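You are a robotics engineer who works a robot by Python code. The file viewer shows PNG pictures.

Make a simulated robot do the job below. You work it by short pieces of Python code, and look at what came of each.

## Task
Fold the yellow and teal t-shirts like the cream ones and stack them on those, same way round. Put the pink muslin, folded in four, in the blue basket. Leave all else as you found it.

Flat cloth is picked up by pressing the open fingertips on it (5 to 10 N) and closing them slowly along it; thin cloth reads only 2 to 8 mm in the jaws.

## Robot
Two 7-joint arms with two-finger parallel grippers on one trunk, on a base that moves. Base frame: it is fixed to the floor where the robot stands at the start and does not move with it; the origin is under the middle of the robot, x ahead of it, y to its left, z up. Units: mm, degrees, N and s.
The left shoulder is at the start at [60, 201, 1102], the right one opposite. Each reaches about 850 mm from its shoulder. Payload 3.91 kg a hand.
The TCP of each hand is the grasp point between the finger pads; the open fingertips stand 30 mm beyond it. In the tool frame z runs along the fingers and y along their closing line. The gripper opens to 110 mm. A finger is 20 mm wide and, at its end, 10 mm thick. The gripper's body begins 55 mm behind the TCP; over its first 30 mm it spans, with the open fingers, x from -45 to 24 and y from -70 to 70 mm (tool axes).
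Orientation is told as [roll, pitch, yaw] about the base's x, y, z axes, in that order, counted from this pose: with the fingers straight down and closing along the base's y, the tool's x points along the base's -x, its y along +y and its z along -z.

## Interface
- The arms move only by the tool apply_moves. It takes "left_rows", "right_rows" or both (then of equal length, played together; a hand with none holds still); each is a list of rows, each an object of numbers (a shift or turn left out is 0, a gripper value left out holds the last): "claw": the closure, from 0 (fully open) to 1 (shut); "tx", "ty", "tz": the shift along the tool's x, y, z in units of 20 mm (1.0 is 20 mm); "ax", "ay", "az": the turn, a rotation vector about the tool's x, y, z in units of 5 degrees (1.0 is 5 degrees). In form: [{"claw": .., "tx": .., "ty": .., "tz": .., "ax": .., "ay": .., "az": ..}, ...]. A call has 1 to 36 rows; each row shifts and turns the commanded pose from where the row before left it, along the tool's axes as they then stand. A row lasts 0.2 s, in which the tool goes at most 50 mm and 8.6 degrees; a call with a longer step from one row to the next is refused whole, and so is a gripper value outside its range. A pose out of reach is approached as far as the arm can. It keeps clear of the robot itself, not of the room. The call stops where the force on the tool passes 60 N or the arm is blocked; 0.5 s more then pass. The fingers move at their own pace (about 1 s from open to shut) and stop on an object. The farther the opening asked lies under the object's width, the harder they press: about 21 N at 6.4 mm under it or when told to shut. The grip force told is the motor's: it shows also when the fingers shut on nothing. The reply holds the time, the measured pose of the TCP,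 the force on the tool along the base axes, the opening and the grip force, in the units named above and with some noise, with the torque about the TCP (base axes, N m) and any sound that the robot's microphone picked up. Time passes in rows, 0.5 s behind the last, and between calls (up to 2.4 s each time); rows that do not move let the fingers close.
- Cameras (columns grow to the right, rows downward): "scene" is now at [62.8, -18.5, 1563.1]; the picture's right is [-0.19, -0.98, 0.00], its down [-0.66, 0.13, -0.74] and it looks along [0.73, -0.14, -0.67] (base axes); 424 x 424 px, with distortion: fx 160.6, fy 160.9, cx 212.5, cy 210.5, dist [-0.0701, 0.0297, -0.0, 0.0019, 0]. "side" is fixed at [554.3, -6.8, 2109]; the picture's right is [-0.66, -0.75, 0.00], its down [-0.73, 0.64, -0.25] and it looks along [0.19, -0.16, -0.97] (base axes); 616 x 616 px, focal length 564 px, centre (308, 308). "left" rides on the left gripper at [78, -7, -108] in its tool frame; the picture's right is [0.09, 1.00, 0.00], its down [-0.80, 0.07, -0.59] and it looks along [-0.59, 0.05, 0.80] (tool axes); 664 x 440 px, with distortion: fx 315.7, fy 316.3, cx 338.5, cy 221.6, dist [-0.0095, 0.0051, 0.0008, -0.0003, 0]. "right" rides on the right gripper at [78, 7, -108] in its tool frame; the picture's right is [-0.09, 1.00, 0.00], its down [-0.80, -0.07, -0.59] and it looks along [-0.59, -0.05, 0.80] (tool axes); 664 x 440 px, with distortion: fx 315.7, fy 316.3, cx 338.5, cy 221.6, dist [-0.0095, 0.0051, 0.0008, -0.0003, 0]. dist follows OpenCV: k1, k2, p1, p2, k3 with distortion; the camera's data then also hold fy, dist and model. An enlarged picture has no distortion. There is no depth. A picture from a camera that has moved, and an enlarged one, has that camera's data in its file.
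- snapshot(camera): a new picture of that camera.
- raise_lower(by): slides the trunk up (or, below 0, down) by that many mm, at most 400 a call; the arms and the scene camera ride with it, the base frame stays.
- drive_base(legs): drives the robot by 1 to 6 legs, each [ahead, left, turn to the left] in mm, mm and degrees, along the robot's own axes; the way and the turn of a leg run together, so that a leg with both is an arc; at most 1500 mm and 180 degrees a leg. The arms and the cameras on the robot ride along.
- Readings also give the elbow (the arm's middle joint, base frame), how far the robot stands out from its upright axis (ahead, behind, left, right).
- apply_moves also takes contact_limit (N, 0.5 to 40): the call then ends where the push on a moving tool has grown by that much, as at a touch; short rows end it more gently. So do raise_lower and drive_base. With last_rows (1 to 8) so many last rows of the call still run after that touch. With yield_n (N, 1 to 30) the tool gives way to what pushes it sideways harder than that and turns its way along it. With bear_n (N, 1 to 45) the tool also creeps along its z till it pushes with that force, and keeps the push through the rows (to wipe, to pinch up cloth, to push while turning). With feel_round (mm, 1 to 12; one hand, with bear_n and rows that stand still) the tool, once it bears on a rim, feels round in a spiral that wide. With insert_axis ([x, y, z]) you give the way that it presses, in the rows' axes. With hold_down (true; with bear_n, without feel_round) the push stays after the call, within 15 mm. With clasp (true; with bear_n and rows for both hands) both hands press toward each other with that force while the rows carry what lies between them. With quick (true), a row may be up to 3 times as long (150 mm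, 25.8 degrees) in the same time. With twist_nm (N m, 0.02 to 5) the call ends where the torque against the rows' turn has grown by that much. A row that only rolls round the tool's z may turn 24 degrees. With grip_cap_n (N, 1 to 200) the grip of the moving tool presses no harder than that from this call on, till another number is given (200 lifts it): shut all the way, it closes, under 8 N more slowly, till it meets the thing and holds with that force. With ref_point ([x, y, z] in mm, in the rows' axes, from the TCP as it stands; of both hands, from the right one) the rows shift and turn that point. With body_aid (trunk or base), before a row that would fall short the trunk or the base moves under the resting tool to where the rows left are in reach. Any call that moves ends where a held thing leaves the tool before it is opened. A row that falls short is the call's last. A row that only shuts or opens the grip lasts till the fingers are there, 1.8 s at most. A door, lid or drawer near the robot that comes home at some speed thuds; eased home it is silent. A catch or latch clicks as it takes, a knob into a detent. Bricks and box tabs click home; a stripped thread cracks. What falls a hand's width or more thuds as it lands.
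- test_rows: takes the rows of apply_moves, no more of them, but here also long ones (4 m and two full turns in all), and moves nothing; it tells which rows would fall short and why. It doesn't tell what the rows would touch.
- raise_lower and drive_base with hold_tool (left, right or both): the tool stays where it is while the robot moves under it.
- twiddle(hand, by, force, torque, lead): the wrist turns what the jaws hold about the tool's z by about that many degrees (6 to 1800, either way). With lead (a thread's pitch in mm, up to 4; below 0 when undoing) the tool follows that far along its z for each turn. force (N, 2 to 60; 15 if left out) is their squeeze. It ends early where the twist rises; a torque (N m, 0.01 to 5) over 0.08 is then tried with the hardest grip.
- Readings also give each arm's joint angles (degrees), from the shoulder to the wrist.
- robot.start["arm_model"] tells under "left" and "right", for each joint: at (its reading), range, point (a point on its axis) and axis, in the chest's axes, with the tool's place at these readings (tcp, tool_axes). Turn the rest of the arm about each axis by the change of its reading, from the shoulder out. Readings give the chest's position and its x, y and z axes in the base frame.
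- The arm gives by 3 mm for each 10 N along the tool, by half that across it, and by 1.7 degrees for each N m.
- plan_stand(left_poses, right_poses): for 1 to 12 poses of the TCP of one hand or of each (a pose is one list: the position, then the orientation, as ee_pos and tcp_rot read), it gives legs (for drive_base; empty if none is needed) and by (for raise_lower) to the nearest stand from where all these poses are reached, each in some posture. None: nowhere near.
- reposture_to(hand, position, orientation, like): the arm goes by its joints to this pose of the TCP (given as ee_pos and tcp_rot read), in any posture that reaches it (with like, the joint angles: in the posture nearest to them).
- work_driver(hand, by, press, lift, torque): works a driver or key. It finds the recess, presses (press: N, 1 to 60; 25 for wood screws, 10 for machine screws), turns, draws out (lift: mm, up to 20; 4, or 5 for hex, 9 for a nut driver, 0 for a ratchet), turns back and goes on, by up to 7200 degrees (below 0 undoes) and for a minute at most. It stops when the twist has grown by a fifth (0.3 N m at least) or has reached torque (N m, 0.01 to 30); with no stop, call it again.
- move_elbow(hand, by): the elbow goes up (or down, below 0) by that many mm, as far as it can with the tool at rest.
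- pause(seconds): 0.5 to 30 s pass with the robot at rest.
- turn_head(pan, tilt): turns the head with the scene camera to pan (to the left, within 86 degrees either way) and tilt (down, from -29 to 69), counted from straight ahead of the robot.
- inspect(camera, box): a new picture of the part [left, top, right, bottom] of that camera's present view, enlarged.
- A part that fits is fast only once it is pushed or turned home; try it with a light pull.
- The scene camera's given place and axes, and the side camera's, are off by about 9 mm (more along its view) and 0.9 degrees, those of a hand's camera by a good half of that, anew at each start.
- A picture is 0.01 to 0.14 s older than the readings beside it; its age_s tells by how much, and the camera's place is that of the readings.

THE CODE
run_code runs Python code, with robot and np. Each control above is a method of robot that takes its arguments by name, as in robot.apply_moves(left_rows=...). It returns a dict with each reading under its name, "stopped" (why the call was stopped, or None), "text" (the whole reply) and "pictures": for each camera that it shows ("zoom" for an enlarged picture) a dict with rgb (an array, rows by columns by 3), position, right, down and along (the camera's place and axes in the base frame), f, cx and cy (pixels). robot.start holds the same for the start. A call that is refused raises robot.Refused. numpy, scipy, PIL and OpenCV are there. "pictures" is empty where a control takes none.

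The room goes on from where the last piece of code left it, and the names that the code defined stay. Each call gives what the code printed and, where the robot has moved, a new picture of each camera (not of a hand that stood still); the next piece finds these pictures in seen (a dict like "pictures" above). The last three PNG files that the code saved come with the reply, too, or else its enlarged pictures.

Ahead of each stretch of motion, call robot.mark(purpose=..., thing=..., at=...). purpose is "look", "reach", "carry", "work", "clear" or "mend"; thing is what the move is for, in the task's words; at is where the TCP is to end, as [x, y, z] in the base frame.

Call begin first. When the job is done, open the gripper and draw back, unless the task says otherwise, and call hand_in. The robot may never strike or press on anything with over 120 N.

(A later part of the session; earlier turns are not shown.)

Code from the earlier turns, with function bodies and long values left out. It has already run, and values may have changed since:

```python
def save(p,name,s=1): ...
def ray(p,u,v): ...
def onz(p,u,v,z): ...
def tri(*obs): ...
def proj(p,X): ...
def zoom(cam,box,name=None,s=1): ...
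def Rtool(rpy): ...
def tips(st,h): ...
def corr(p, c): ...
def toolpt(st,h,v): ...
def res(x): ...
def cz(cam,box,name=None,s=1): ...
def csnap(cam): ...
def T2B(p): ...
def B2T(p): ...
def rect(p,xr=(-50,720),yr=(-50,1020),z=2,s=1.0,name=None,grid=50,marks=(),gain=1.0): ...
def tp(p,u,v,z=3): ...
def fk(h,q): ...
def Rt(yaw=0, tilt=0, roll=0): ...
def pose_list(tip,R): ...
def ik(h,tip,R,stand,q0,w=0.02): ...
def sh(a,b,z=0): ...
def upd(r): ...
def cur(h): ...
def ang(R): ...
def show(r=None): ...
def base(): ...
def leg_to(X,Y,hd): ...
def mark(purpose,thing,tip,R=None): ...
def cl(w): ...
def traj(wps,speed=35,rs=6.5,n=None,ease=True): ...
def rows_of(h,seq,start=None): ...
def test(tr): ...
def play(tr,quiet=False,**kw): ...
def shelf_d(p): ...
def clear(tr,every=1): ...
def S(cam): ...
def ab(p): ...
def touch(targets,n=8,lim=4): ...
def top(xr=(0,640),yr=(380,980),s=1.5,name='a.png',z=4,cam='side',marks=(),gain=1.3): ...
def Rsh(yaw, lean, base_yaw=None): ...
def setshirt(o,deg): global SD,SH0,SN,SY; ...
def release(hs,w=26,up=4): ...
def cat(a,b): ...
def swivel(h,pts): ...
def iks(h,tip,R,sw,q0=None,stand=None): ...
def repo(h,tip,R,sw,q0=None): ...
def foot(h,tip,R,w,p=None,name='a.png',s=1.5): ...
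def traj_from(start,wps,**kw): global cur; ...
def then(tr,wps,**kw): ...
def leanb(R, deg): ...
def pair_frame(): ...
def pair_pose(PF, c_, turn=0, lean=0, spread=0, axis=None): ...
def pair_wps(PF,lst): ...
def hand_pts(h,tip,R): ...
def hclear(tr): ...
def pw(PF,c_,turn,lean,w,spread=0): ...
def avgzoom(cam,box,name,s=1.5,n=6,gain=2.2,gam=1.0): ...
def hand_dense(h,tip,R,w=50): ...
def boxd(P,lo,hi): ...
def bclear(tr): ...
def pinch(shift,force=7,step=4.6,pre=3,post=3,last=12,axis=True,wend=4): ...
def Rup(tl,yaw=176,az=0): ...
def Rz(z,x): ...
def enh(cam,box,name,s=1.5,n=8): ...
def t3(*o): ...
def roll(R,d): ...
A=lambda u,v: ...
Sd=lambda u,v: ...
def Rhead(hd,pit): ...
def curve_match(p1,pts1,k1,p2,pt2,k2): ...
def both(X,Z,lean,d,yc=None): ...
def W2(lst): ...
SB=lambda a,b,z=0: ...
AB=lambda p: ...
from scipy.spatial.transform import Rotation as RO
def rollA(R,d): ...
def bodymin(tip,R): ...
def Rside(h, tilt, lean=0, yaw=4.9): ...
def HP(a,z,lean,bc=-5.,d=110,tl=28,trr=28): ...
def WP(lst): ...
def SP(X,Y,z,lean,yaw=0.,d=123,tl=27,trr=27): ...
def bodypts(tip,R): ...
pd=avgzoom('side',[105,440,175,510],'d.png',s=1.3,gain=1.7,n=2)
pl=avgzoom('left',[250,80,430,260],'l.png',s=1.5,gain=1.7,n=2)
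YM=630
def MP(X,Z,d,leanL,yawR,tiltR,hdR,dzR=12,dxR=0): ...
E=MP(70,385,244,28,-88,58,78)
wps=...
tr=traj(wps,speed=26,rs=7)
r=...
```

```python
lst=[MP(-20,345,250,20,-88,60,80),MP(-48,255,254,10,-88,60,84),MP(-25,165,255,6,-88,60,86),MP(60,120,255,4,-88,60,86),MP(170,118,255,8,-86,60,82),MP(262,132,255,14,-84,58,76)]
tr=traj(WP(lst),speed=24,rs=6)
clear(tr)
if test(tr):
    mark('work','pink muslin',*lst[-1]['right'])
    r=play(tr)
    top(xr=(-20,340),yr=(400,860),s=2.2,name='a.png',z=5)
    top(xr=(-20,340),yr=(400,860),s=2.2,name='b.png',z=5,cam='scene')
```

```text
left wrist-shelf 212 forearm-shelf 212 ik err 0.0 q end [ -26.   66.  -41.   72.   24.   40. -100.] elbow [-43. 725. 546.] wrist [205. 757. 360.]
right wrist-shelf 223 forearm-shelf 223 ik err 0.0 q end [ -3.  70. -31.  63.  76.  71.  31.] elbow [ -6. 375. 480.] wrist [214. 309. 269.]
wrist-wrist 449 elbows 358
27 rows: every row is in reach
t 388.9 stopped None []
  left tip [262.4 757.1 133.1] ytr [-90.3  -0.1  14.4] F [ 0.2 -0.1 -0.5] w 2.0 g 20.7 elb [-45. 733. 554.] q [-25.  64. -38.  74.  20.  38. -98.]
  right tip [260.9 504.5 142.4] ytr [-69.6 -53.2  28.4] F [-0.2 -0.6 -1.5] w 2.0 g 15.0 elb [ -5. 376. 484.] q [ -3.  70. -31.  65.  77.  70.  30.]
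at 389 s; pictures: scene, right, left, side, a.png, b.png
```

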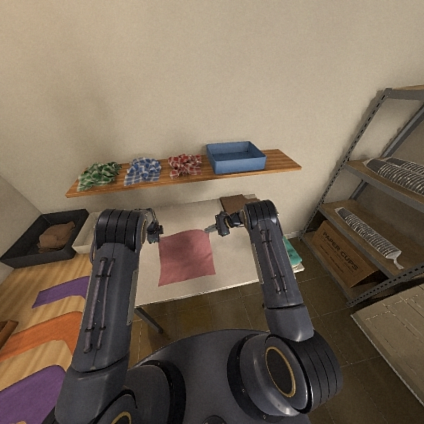

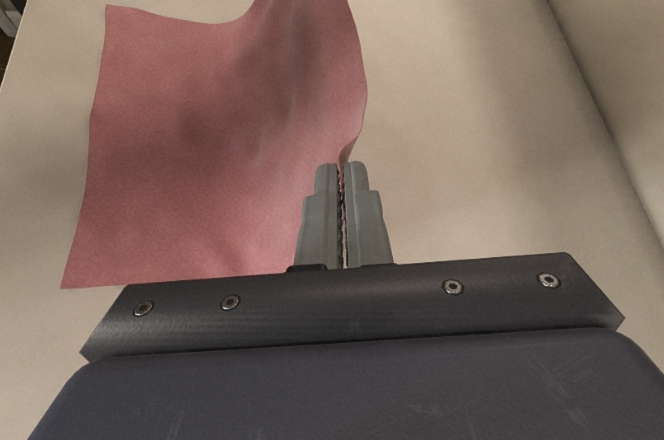

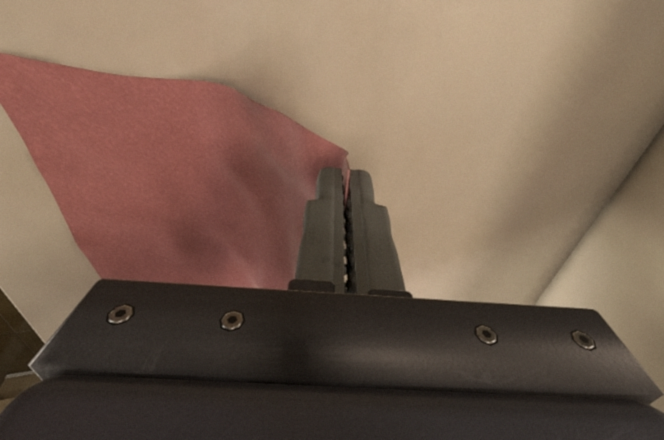

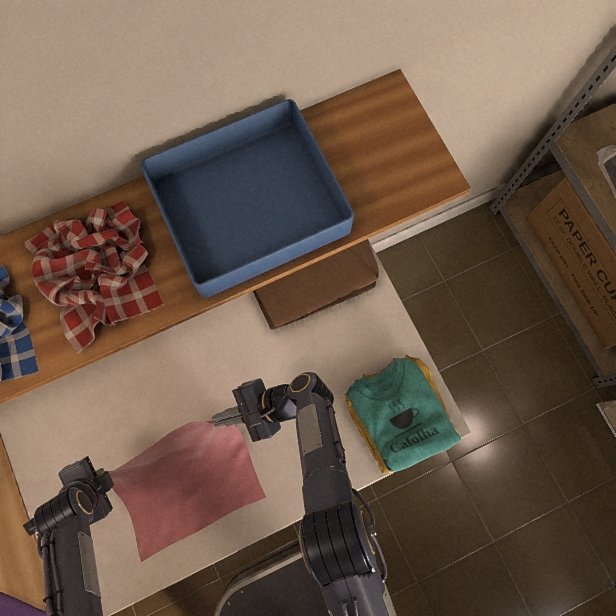

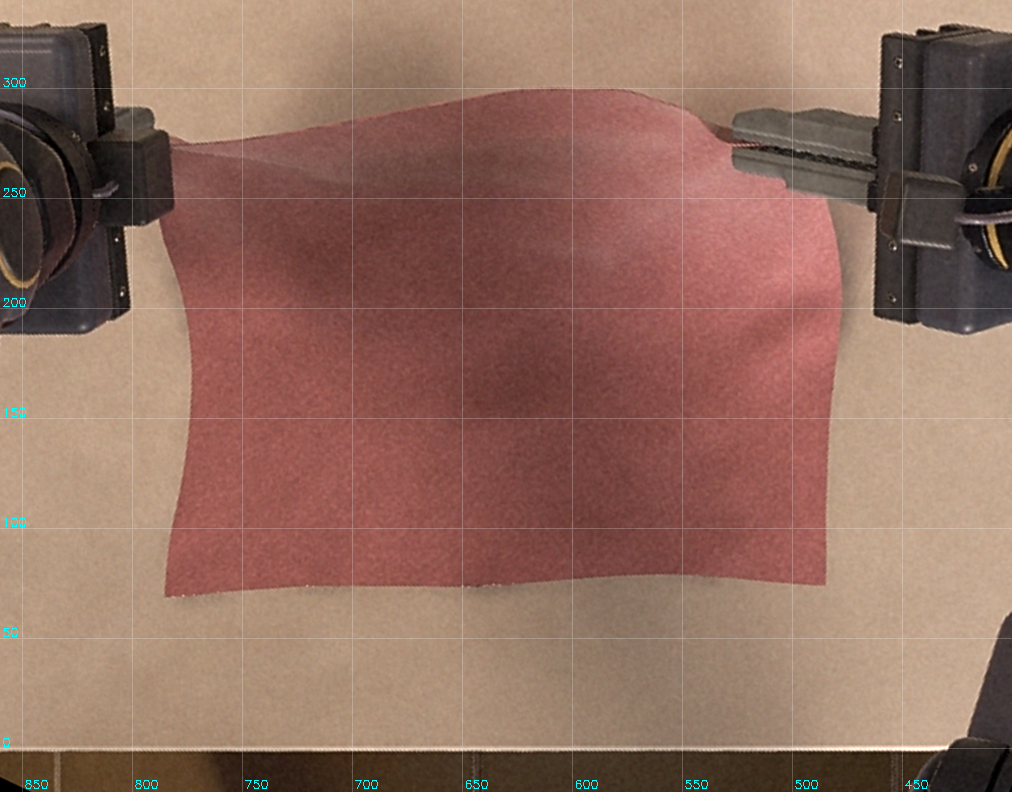

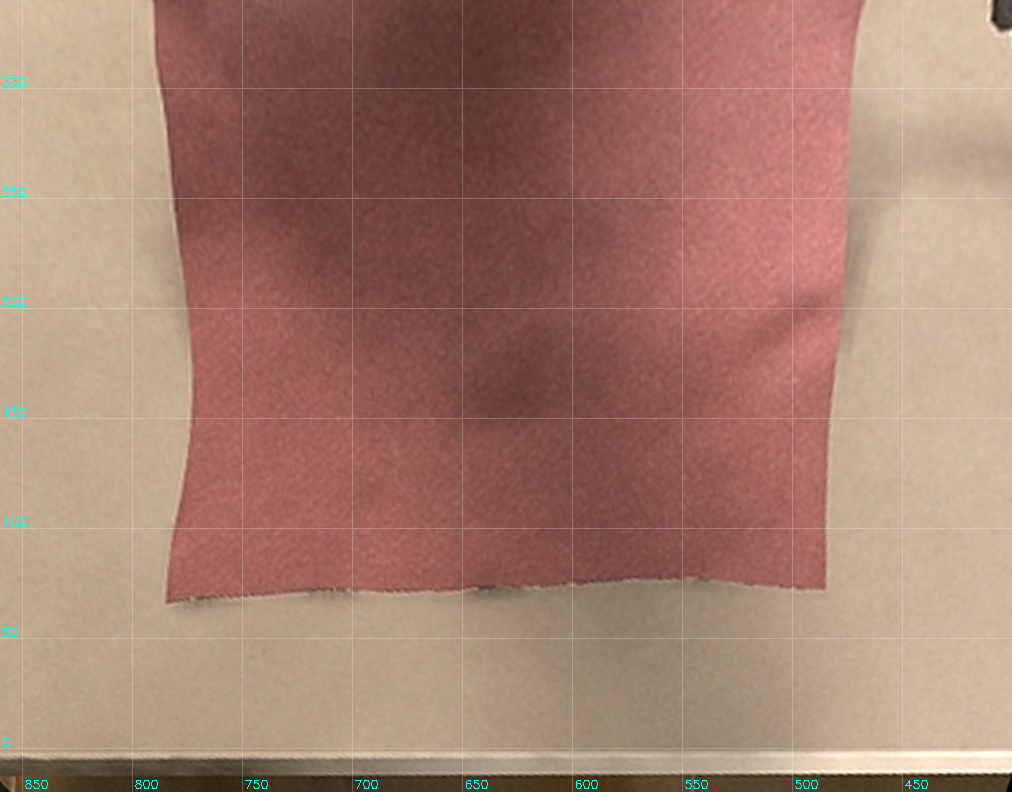

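```python
def MQ(XL,XR,Z,leanL,yawR,tiltR,hdR,dzR,YL=765,YR=509):
    return {'left':(np.array([XL,YL,Z]),Rsh(-90,leanL,0)),'right':(np.array([XR,YR,Z+dzR]),Rsh(yawR,tiltR,hdR))}
lst=[MQ(222,222,124,24,-66,56,80,10,761,506),MQ(172,168,84,35,-44,52,84,7,763,507),MQ(128,122,48,45,-20,48,88,4,765,509),MQ(95,88,21,51,0,46,90,0,766,510)]
tr=traj(WP(lst),speed=17,rs=6)
clear(tr); print([round(min(bodymin(*a[:2]) for a in tr[h])) for h in tr])
if test(tr):
    mark('work','pink muslin',*lst[-1]['right'])
    r=play(tr)
    top(xr=(-20,300),yr=(400,860),s=2.2,name='a.png',z=7)
    top(xr=(-20,300),yr=(400,860),s=2.2,name='b.png',z=7,cam='scene')
```

```text
left wrist-shelf 223 forearm-shelf 223 ik err 0.0 q end [-10.  75. -16. 124.   8. -68. -93.] elbow [  3. 780. 467.] wrist [-88. 766. 169.]
right wrist-shelf 227 forearm-shelf 227 ik err 0.0 q end [ -2.  70. -25.  91.  69.  54. -68.] elbow [ -6. 370. 480.] wrist [ 88. 341. 184.]
wrist-wrist 456 elbows 368
[20, 30]
16 rows: every row is in reach
t 393.1 stopped None []
  left tip [ 94.4 766.4  21.1] ytr [-90.1  -0.   50.7] F [ 0.7 -1.4 -0.1] w 2.0 g 21.0 elb [  6. 799. 466.] q [ -6.  74. -13. 124.   7. -69. -96.]
  right tip [ 88.7 510.6  20.4] ytr [-0.2 -0.1 45.9] F [ 0.3  1.2 -1.4] w 2.0 g 15.3 elb [ -5. 372. 482.] q [ -2.  70. -25.  92.  70.  54. -69.]
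at 393 s; pictures: scene, right, left, side, a.png, b.png
```

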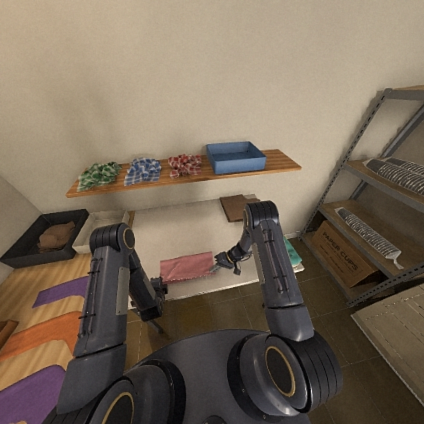

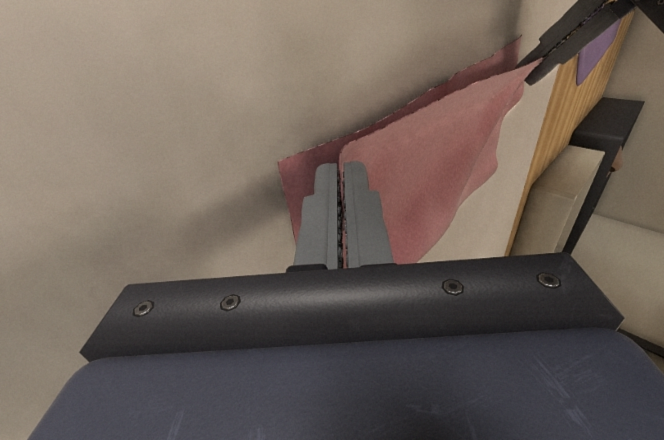

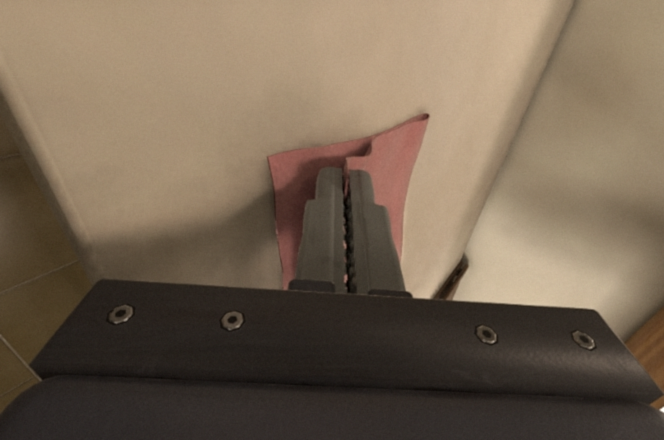

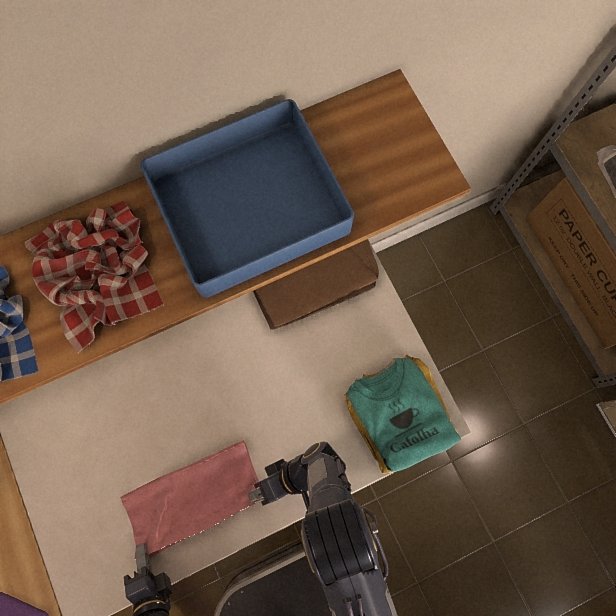

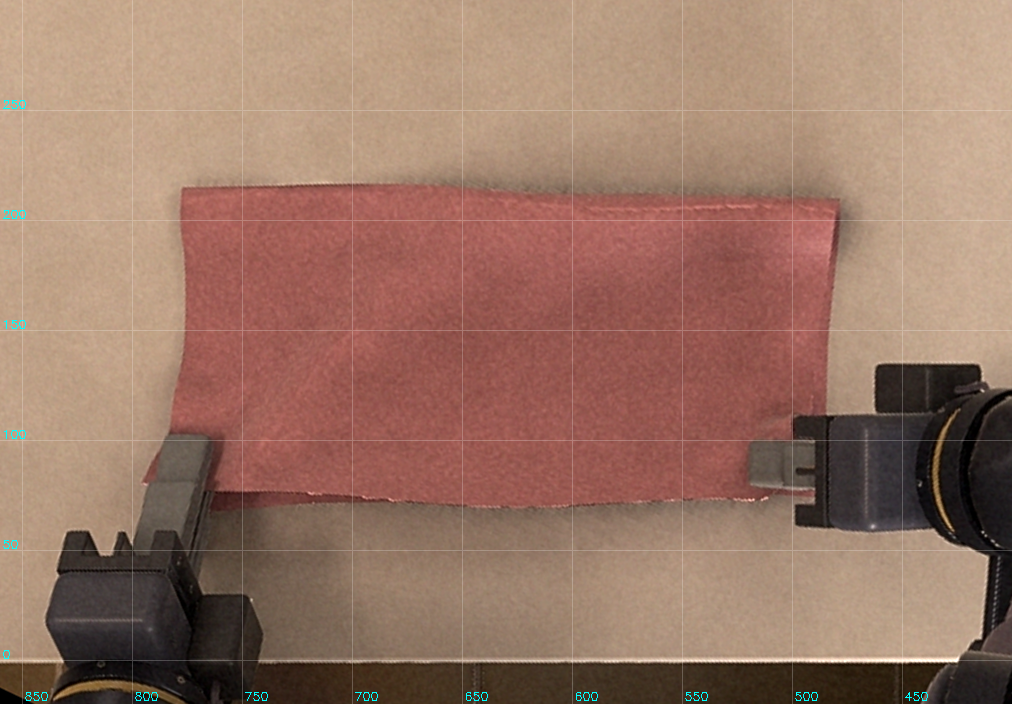

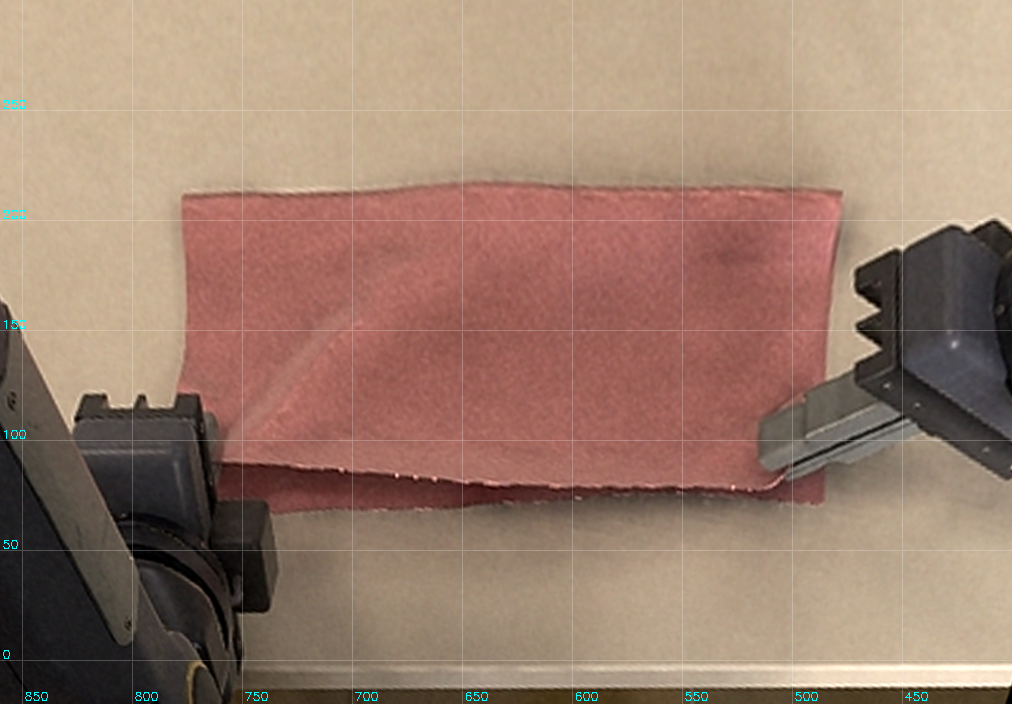

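```python
tl_,Rl=cur('left'); trr,Rr_=cur('right')
uL=Rl[:,1]*np.sign(Rl[2,1]); uR=Rr_[:,1]*np.sign(Rr_[2,1])
l0=np.array([90.5,765,20.5]); r0=np.array([88,511,20.])
tr=traj({'left':[(l0,Rl)],'right':[(r0,Rr_)]},n=2)
tr=then(tr,{'left':[(l0+uL*7.5,Rl,16)],'right':[(r0+uR*7.5,Rr_,16)]},n=3,ease=False)
tr=then(tr,{'left':[(l0+uL*7.5,Rl,16)],'right':[(r0+uR*7.5,Rr_,16)]},n=2)
NB=(-295,470,30); b=base()
def pre(tip,R):
    Q=RO.from_euler('z',b[2]-NB[2],degrees=True).as_matrix()
    return (Q@(np.array(tip,float)-[NB[0],NB[1],0])+[b[0],b[1],0],Q@R)
RN=Rsh(0,30,0); RF=Rsh(0,-12,0)
pL=pre((85,775,80),RN); pR=pre((198,765,80),RF); print(pL[0],pR[0])
tr=then(tr,{'left':[(l0+uL*7.5+[-30,10,3],Rl,18),(l0+[-28,0,45],Rsh(-75,44,-5),26),(*pL,34)],
            'right':[(r0+uR*7.5+[-4,-36,3],Rr_,18),(r0+[25,-15,55],Rsh(-8,32,95),26),(*pR,34)]},speed=20,rs=7)
clear(tr)
if test(tr):
    mark('clear','pink muslin',*pR)
    r=play(tr)
    top(xr=(-20,300),yr=(400,860),s=2.2,name='a.png',z=7)
    top(xr=(-20,300),yr=(400,860),s=2.2,name='b.png',z=7,cam='scene')
```

```text
[102.02616848 673.93682702  80.        ] [194.19960337 607.80772677  80.        ]
left wrist-shelf 423 forearm-shelf 423 ik err 0.0 q end [ -1.  53.   6. 117.  33. -19. -65.] elbow [-48. 869. 560.] wrist [  1. 734. 284.]
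right wrist-shelf 188 forearm-shelf 188 ik err 0.0 q end [-35.  88. -54.  49.  48.  74.  29.] elbow [-44. 577. 446.] wrist [236. 583. 310.]
wrist-wrist 281 elbows 313
22 rows: every row is in reach
t 398.6 stopped None []
  left tip [102.9 674.1  80.2] ytr [-30.5  29.9   0. ] F [ 0.4  0.  -0.1] w 33.9 g 0.0 elb [-49. 867. 563.] q [ -1.  53.   6. 118.  32. -19. -64.]
  right tip [193.9 607.7  81.8] ytr [-30.5 -11.8   0.2] F [ 0.2 -0.1 -0.9] w 34.3 g 0.0 elb [-46. 577. 455.] q [-36.  86. -53.  52.  46.  73.  29.]
at 399 s; pictures: scene, right, left, side, a.png, b.png
```

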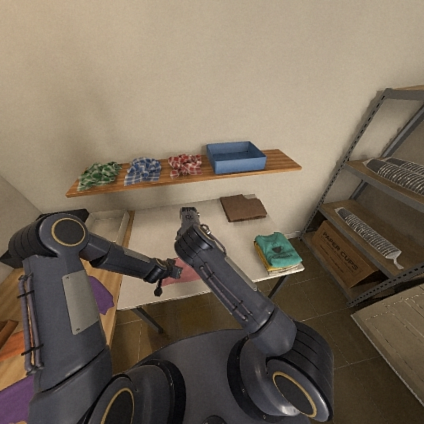

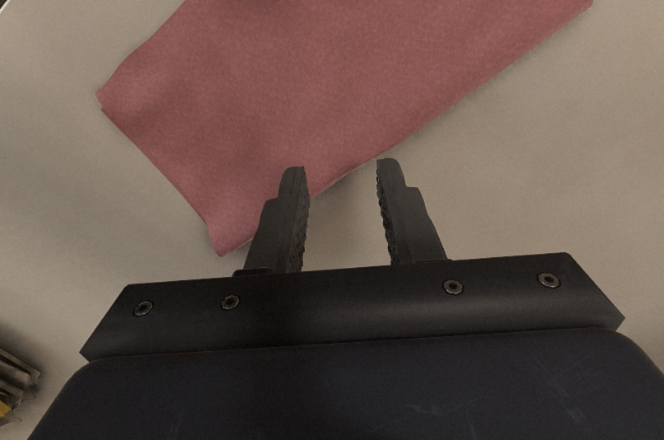

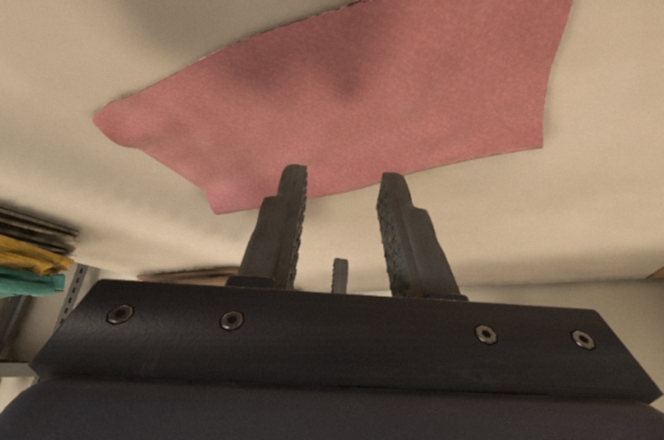

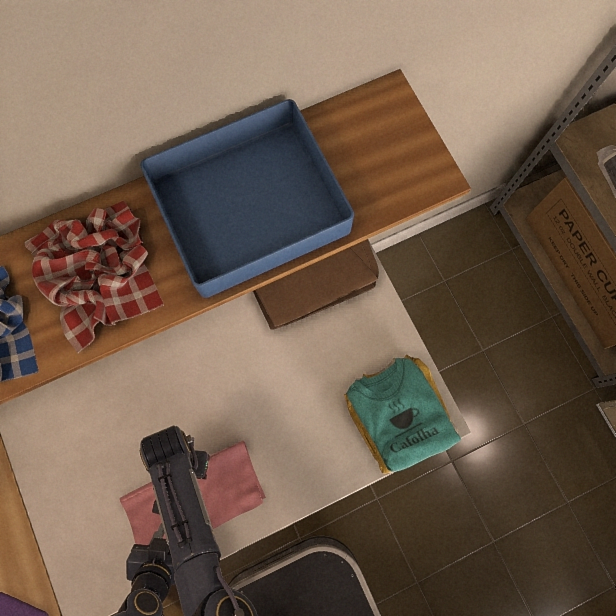

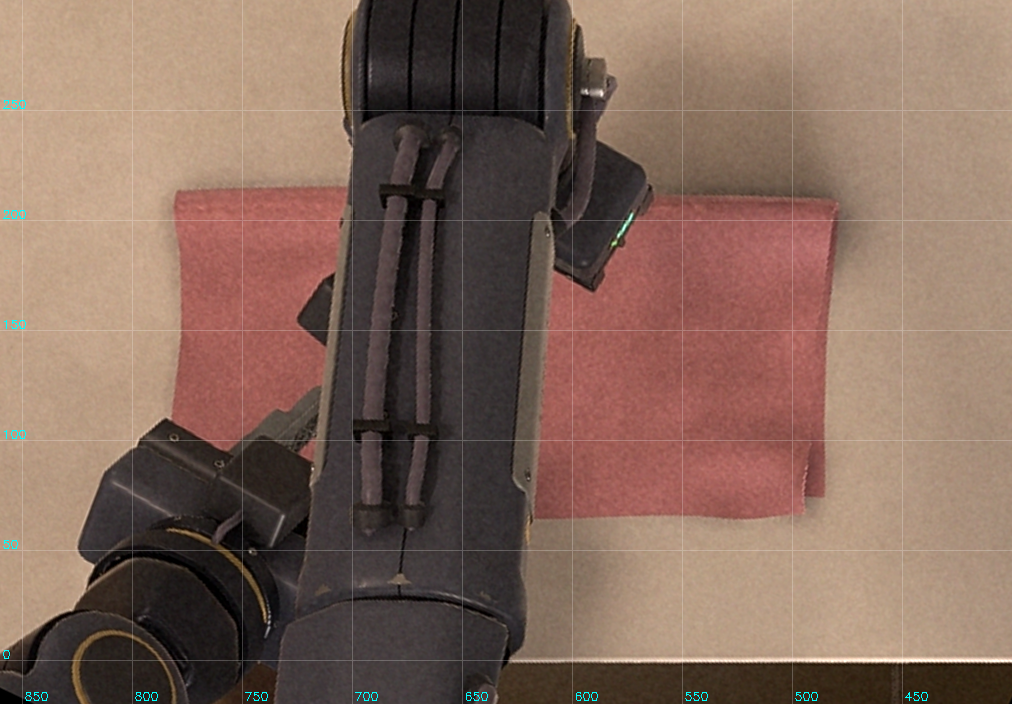

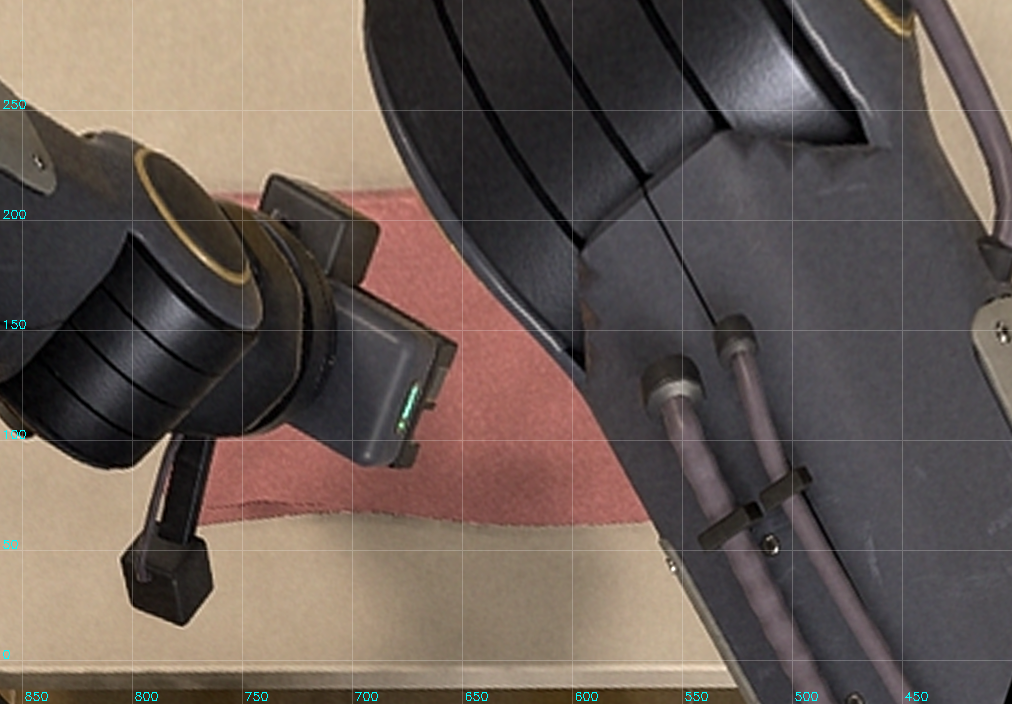

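```python
mark('reach','pink muslin',np.array([198,765,8.]),RF)
r=robot.drive_base(legs=[leg_to(*NB)]); upd(r); show(r); print(base())
pl=avgzoom('left',[0,0,664,300],'l.png',s=1.5,gain=1.5,n=3)
pr=avgzoom('right',[0,0,664,300],'r.png',s=1.5,gain=1.5,n=3)
top(xr=(-20,300),yr=(400,860),s=2.2,name='a.png',z=7)
```

```text
t 400.8 stopped None []
  left tip [ 85.3 775.2  80.4] ytr [ 0.2 29.9 -0. ] F [ 0.5  0.  -0.3] w 33.9 g 0.0 elb [-144.  863.  563.] q [ -1.  53.   6. 118.  32. -19. -64.]
  right tip [197.9 764.8  81.7] ytr [  0.3 -11.8   0.2] F [ 0.1 -0.1 -0.8] w 34.3 g 0.1 elb [  7. 616. 455.] q [-36.  86. -53.  52.  46.  73.  29.]
[-290.5999117   467.18585308   30.4         367.8       ]
at 401 s; pictures: scene, right, left, side, l.png, r.png, a.png
```

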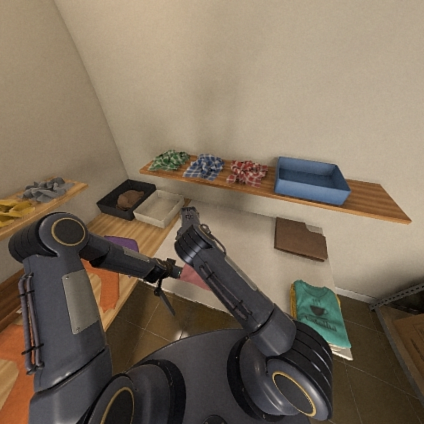

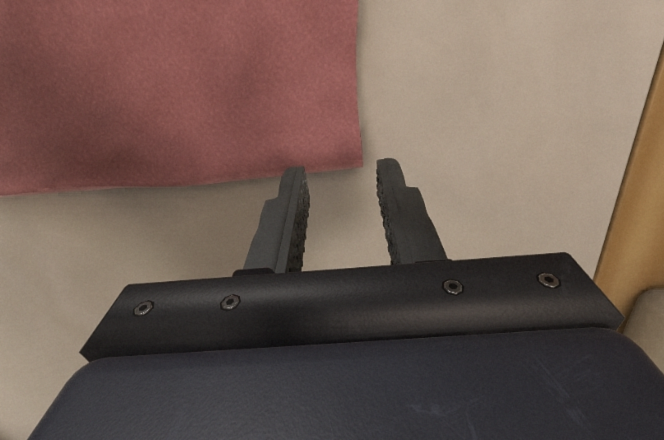

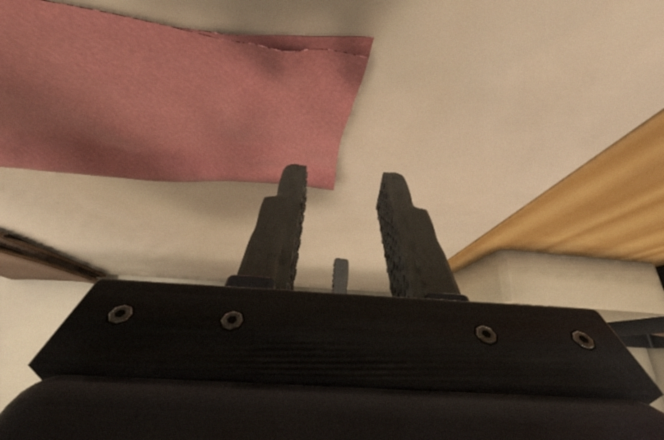

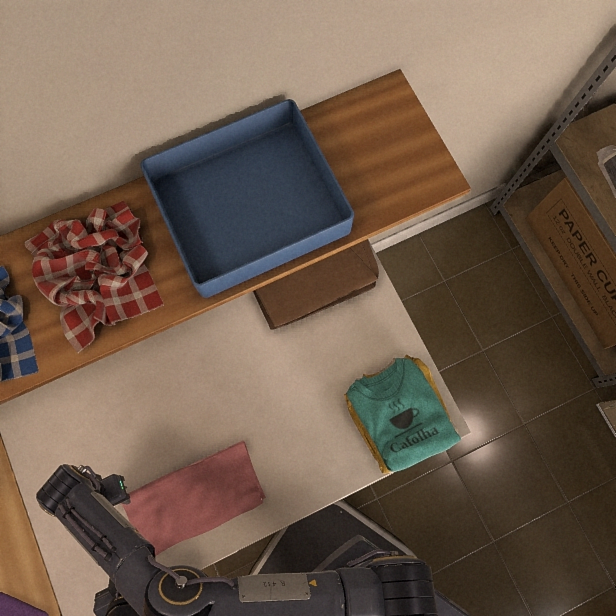

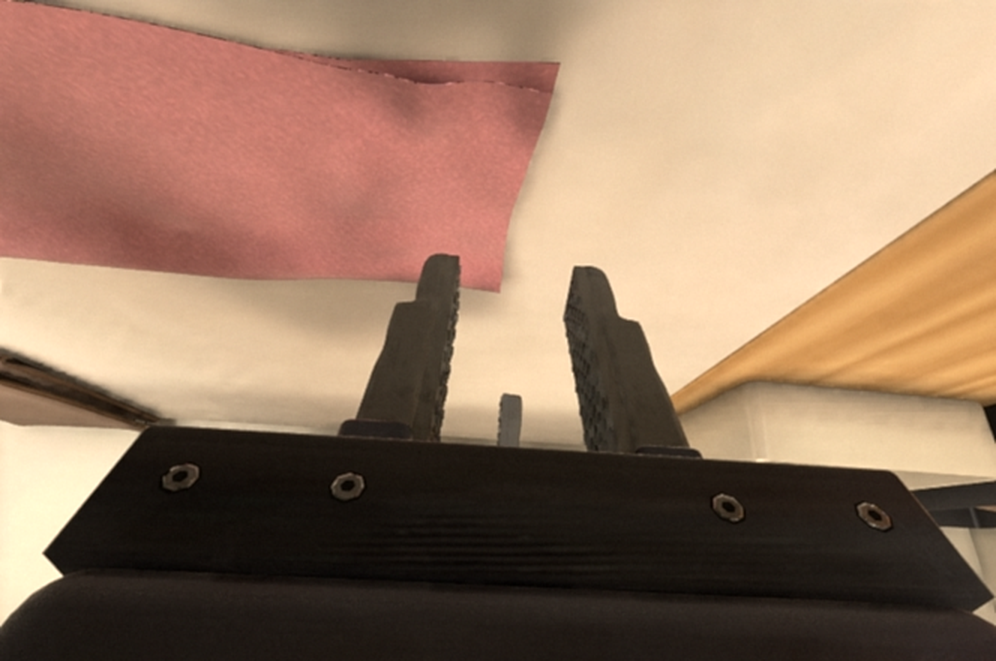

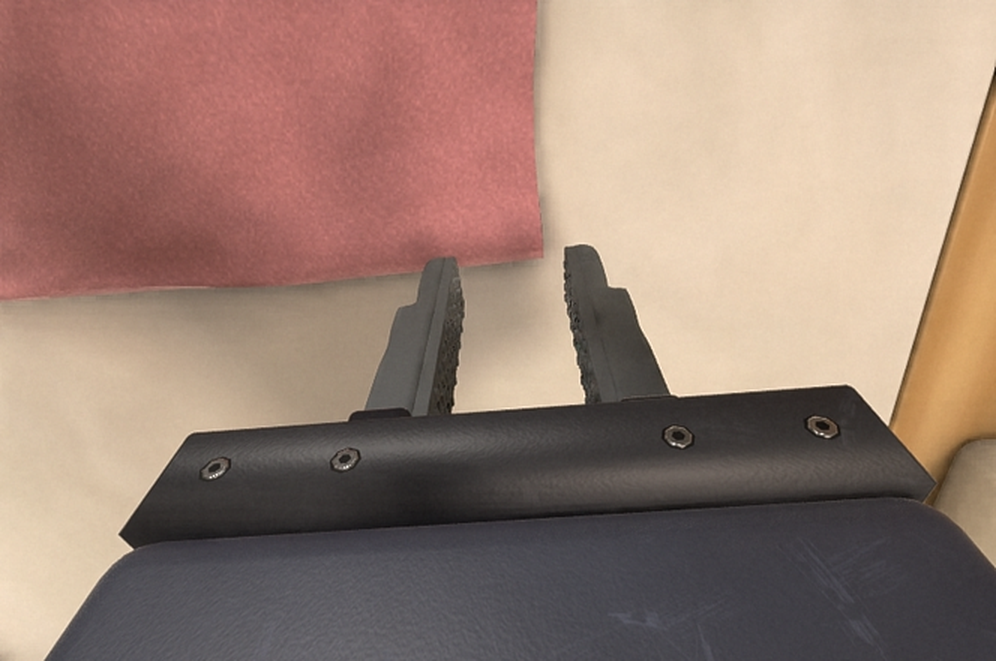

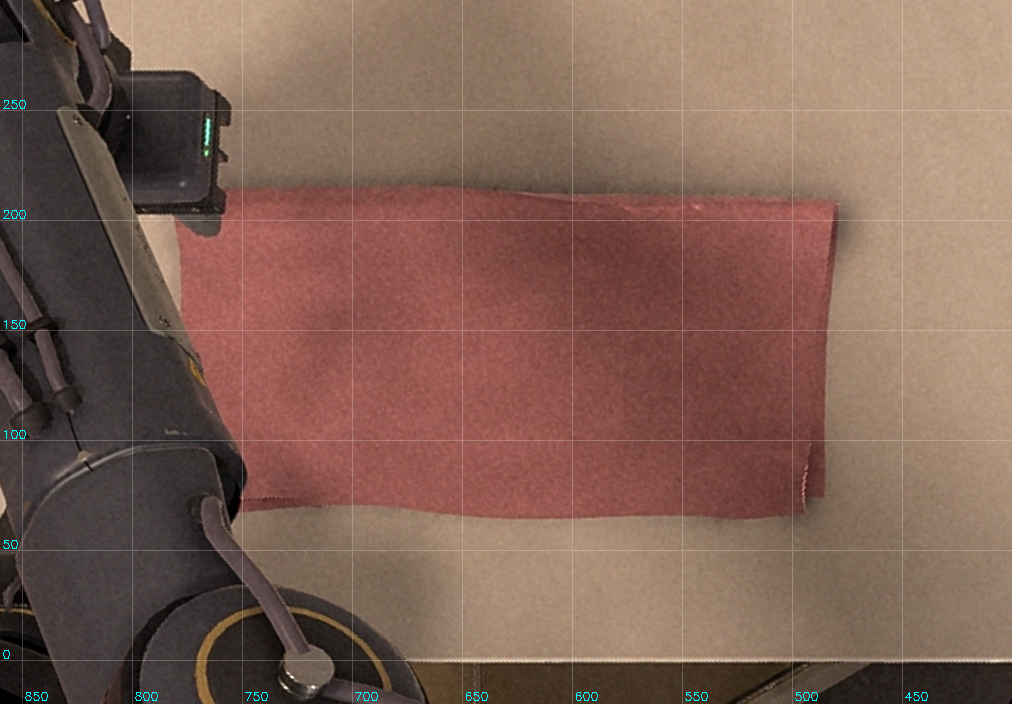

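```python
for n,u,v in [('D bottom',559,63),('A top',552,93),('mid',512,215),('far',500,292),('top near edge',420,83)]: print('L',n,tp(pl,u/1.5,v/1.5,6))
for n,u,v in [('far',543,257),('mid',533,100),('mid0',538,5),('fold',300,280)]: print('R',n,tp(pr,u/1.5,v/1.5,7))
ax_=np.array([1.,0,0])
def FP(Y,Z,rl,XN=93,XF=194,dY=0,ln=28,lf=-12):
    # Y: tip of the far (right) hand; near (left) hand dY further left; rl: roll, fingers toward +Y
    return {'left':(np.array([XN,Y+dY,Z+2.]),rollA(Rsh(0,ln,0),rl)),'right':(np.array([XF,Y,Z]),rollA(Rsh(0,lf,0),rl))}
P=FP(764,22,-2,dY=4)
t1=traj(WP([{h:(*P[h],34) for h in P}]),speed=18)
lst=[FP(764,7,-2,dY=4),FP(750,7,-2,dY=4),FP(715,45,3,dY=4),FP(670,88,9,dY=3),FP(630,112,15,dY=3),FP(585,82,23,dY=4),FP(545,46,31,dY=5),FP(514,22,38,dY=6)]
t2=then(t1,WP(lst),speed=22)
clear(t2); test(t2); print([round(min(bodymin(*a[:2]) for a in t2[h])) for h in t2])
try: hclear(t2)
except Exception as e: print(e)
```

```text
L D bottom [ 62. 785.]
L A top [ 74. 785.]
L mid [144. 777.]
L far [222. 777.]
L top near edge [ 75. 738.]
R far [212. 779.]
R mid [142. 778.]
R mid0 [109. 782.]
R fold [213. 656.]
left wrist-shelf 437 forearm-shelf 437 ik err 0.0 q end [-58.  90.   9.  89.  92. -64. -83.] elbow [-52. 528. 467.] wrist [-17. 392. 188.]
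right wrist-shelf 176 forearm-shelf 176 ik err 0.0 q end [  5.  64. -33. 100.  73.  53. -60.] elbow [160. 412. 501.] wrist [243. 372. 203.]
wrist-wrist 261 elbows 197
24 rows: left hand would fall short: row 22, 23, 24 (row 22: the arm would meet the robot's body; short by 8.0 mm and 1.0 degrees; the last pose is in reach with the trunk moved by -400.0 mm; with body_aid the robot looks for a place from which the rows are in reach)
[31, 37]
left hand-shelf 352 lowest body z 31
right hand-shelf 188 lowest body z 37
at 401 s; pictures: scene, side
```

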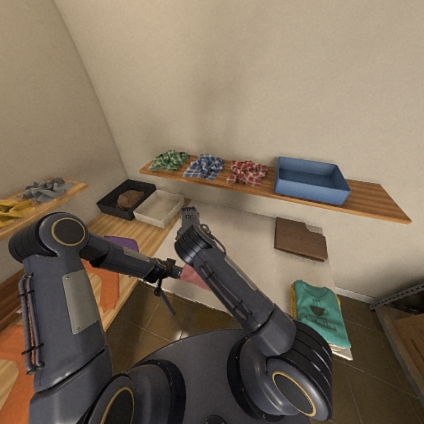

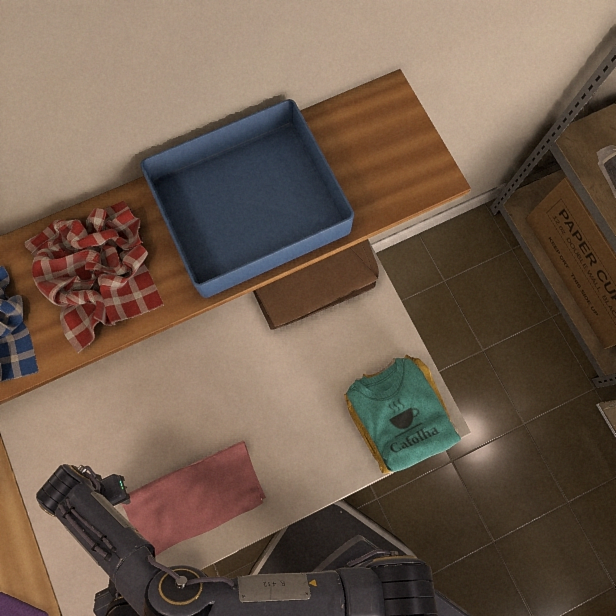

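```python
def FP(Y,Z,rl,rr,dY,ln=28,lf=-12,XN=93,XF=194):
    return {'left':(np.array([XN,Y+dY,Z+2.]),rollA(Rsh(0,ln,0),rl)),'right':(np.array([XF,Y,Z]),rollA(Rsh(0,lf,0),rr))}
P=FP(760,22,0,0,5,26,-14)
t1=traj(WP([{h:(*P[h],32) for h in P}]),speed=18)
def fold2(re,le):
    return [FP(712,45,3,3,5,25,-15),FP(668,88,8,9,5,24,-16),FP(630,110,13,15,6,22,-18),FP(586,78,re*.65,23,7,le+2,-19),FP(547,44,re*.85,31,8,le+1,-20),FP(516,21,re,38,8,le,-20)]
for re,le in [(32,20),(26,20),(30,16)]:
    t2=then(t1,WP([FP(760,7,0,0,5,26,-14),FP(746,7,0,0,5,26,-14)]+fold2(re,le)),speed=22)
    print(re,le); clear(t2); test(t2)
def handpts(tip,R):
    P=[(x,y,z) for x in(-45,24) for y in(-70,0,70) for z in(-85,-115)]+[(x,y,z) for x in(60,100) for y in(-22,22) for z in(-120,-160)]+[(x,y,z) for x in(-70,) for y in(-22,22) for z in(-110,-150)]+[(x,y,z) for x in(-45,45) for y in(0,) for z in(-160,-200)]
    return tip+np.array(P)@R.T
print(min(np.linalg.norm(handpts(*a[:2])[:,None]-handpts(*b[:2])[None],axis=2).min() for a,b in zip(t2['left'],t2['right'])))
```

```text
32 20
left wrist-shelf 414 forearm-shelf 414 ik err 0.0 q end [-59.  86.   4.  88. 106. -54. -92.] elbow [-57. 533. 487.] wrist [ 13. 407. 210.]
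right wrist-shelf 154 forearm-shelf 154 ik err 0.0 q end [  4.  67. -35.  92.  65.  61. -51.] elbow [164. 424. 483.] wrist [274. 380. 195.]
wrist-wrist 261 elbows 202
24 rows: every row is in reach
26 20
left wrist-shelf 414 forearm-shelf 414 ik err 0.0 q end [-56.  83.   5.  91. 103. -48. -89.] elbow [-54. 552. 500.] wrist [ 13. 427. 222.]
right wrist-shelf 154 forearm-shelf 154 ik err 0.0 q end [  4.  67. -35.  92.  65.  61. -51.] elbow [164. 424. 483.] wrist [274. 380. 195.]
wrist-wrist 261 elbows 202
24 rows: every row is in reach
30 16
left wrist-shelf 403 forearm-shelf 403 ik err 0.0 q end [-56.  86.   6.  86. 110. -55. -97.] elbow [-51. 547. 488.] wrist [ 28. 411. 219.]
right wrist-shelf 154 forearm-shelf 154 ik err 0.0 q end [  4.  67. -35.  92.  65.  61. -51.] elbow [164. 424. 483.] wrist [274. 380. 195.]
wrist-wrist 249 elbows 202
24 rows: every row is in reach
21.03483752376215
at 401 s; pictures: scene, side
```

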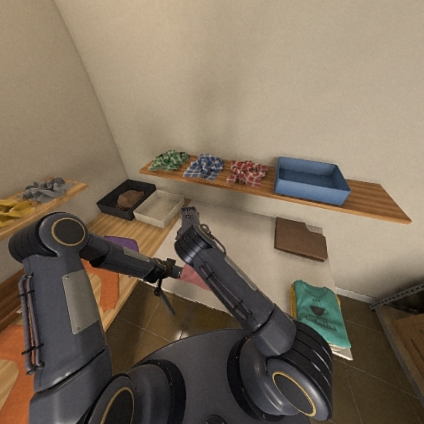

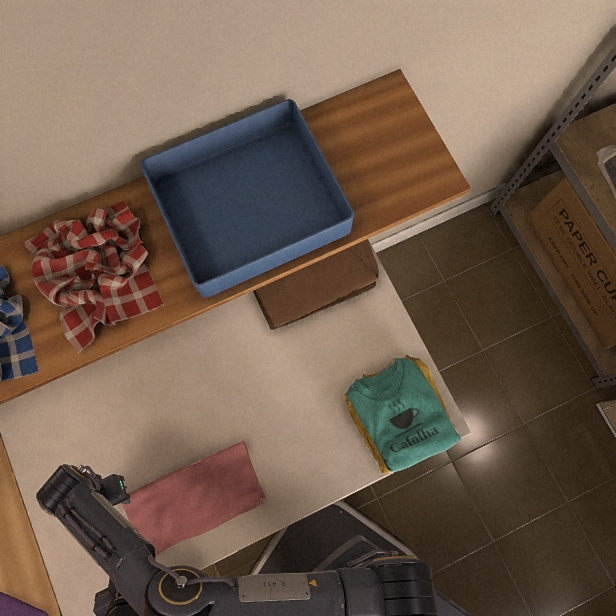

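```python
P=FP(760,22,0,0,5,28,-15)
t1=traj(WP([{h:(*P[h],32) for h in P}]),speed=18)
G=FP(760,3,0,0,5,28,-15); G['left'][0][2]=6; G['right'][0][2]=3.5
if test(then(t1,WP([G]))):
    mark('reach','pink muslin',*G['right'])
    r=play(t1)
    r=touch(G,n=6,lim=4)
    r=pinch({'left':-1,'right':-1},force=7,last=17,wend=8)
    pl=avgzoom('left',[220,60,460,280],'l.png',s=1.4,gain=1.8,n=3)
    pr=avgzoom('right',[220,60,460,280],'r.png',s=1.4,gain=1.8,n=3)
```

```text
9 rows: every row is in reach
t 402.5 stopped None []
  left tip [ 92.8 764.7  24.5] ytr [ 0.2 28.4 -0.1] F [ 0.4  0.2 -0.3] w 33.9 g 0.0 elb [-109.  869.  512.] q [  0.  63.   6. 113.  29. -23. -62.]
  right tip [193.6 759.7  22. ] ytr [  0.  -14.8   0.2] F [-0.1  0.3 -0.9] w 31.2 g 0.1 elb [ 27. 614. 414.] q [-31.  92. -50.  48.  47.  71.  29.]
t 404.2 stopped stopped in row 6 (left hand): the force on the tool changed by as much as was asked; the commanded pose now lies on the row's line, as far along as the tool got []
  left tip [ 93.1 764.7  11.1] ytr [-0.4 27.6  0.1] F [ 0.5 -0.1  0.1] w 30.8 g 0.1 elb [-103.  869.  502.] q [  0.  65.   6. 111.  29. -22. -63.]
  right tip [193.9 759.6   8.8] ytr [ -0.  -15.3  -0. ] F [-0.   0.1 -0.6] w 31.2 g 0.1 elb [ 33. 613. 402.] q [-29.  94. -49.  45.  47.  71.  29.]
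t 406.9 stopped None []
  left tip [ 96.4 755.7  11. ] ytr [-0.6 28.3  0.8] F [2.5 2.4 8.3] w 2.7 g 21.5 elb [-97. 862. 499.] q [ -1.  66.   6. 111.  29. -25. -62.]
  right tip [193.  750.8   8.1] ytr [  0.3 -15.1   0.4] F [-1.3  2.3  6.8] w 0.8 g 2.4 elb [ 32. 612. 410.] q [-30.  93. -49.  49.  47.  69.  27.]
at 407 s; pictures: scene, right, left, side, l.png, r.png
```

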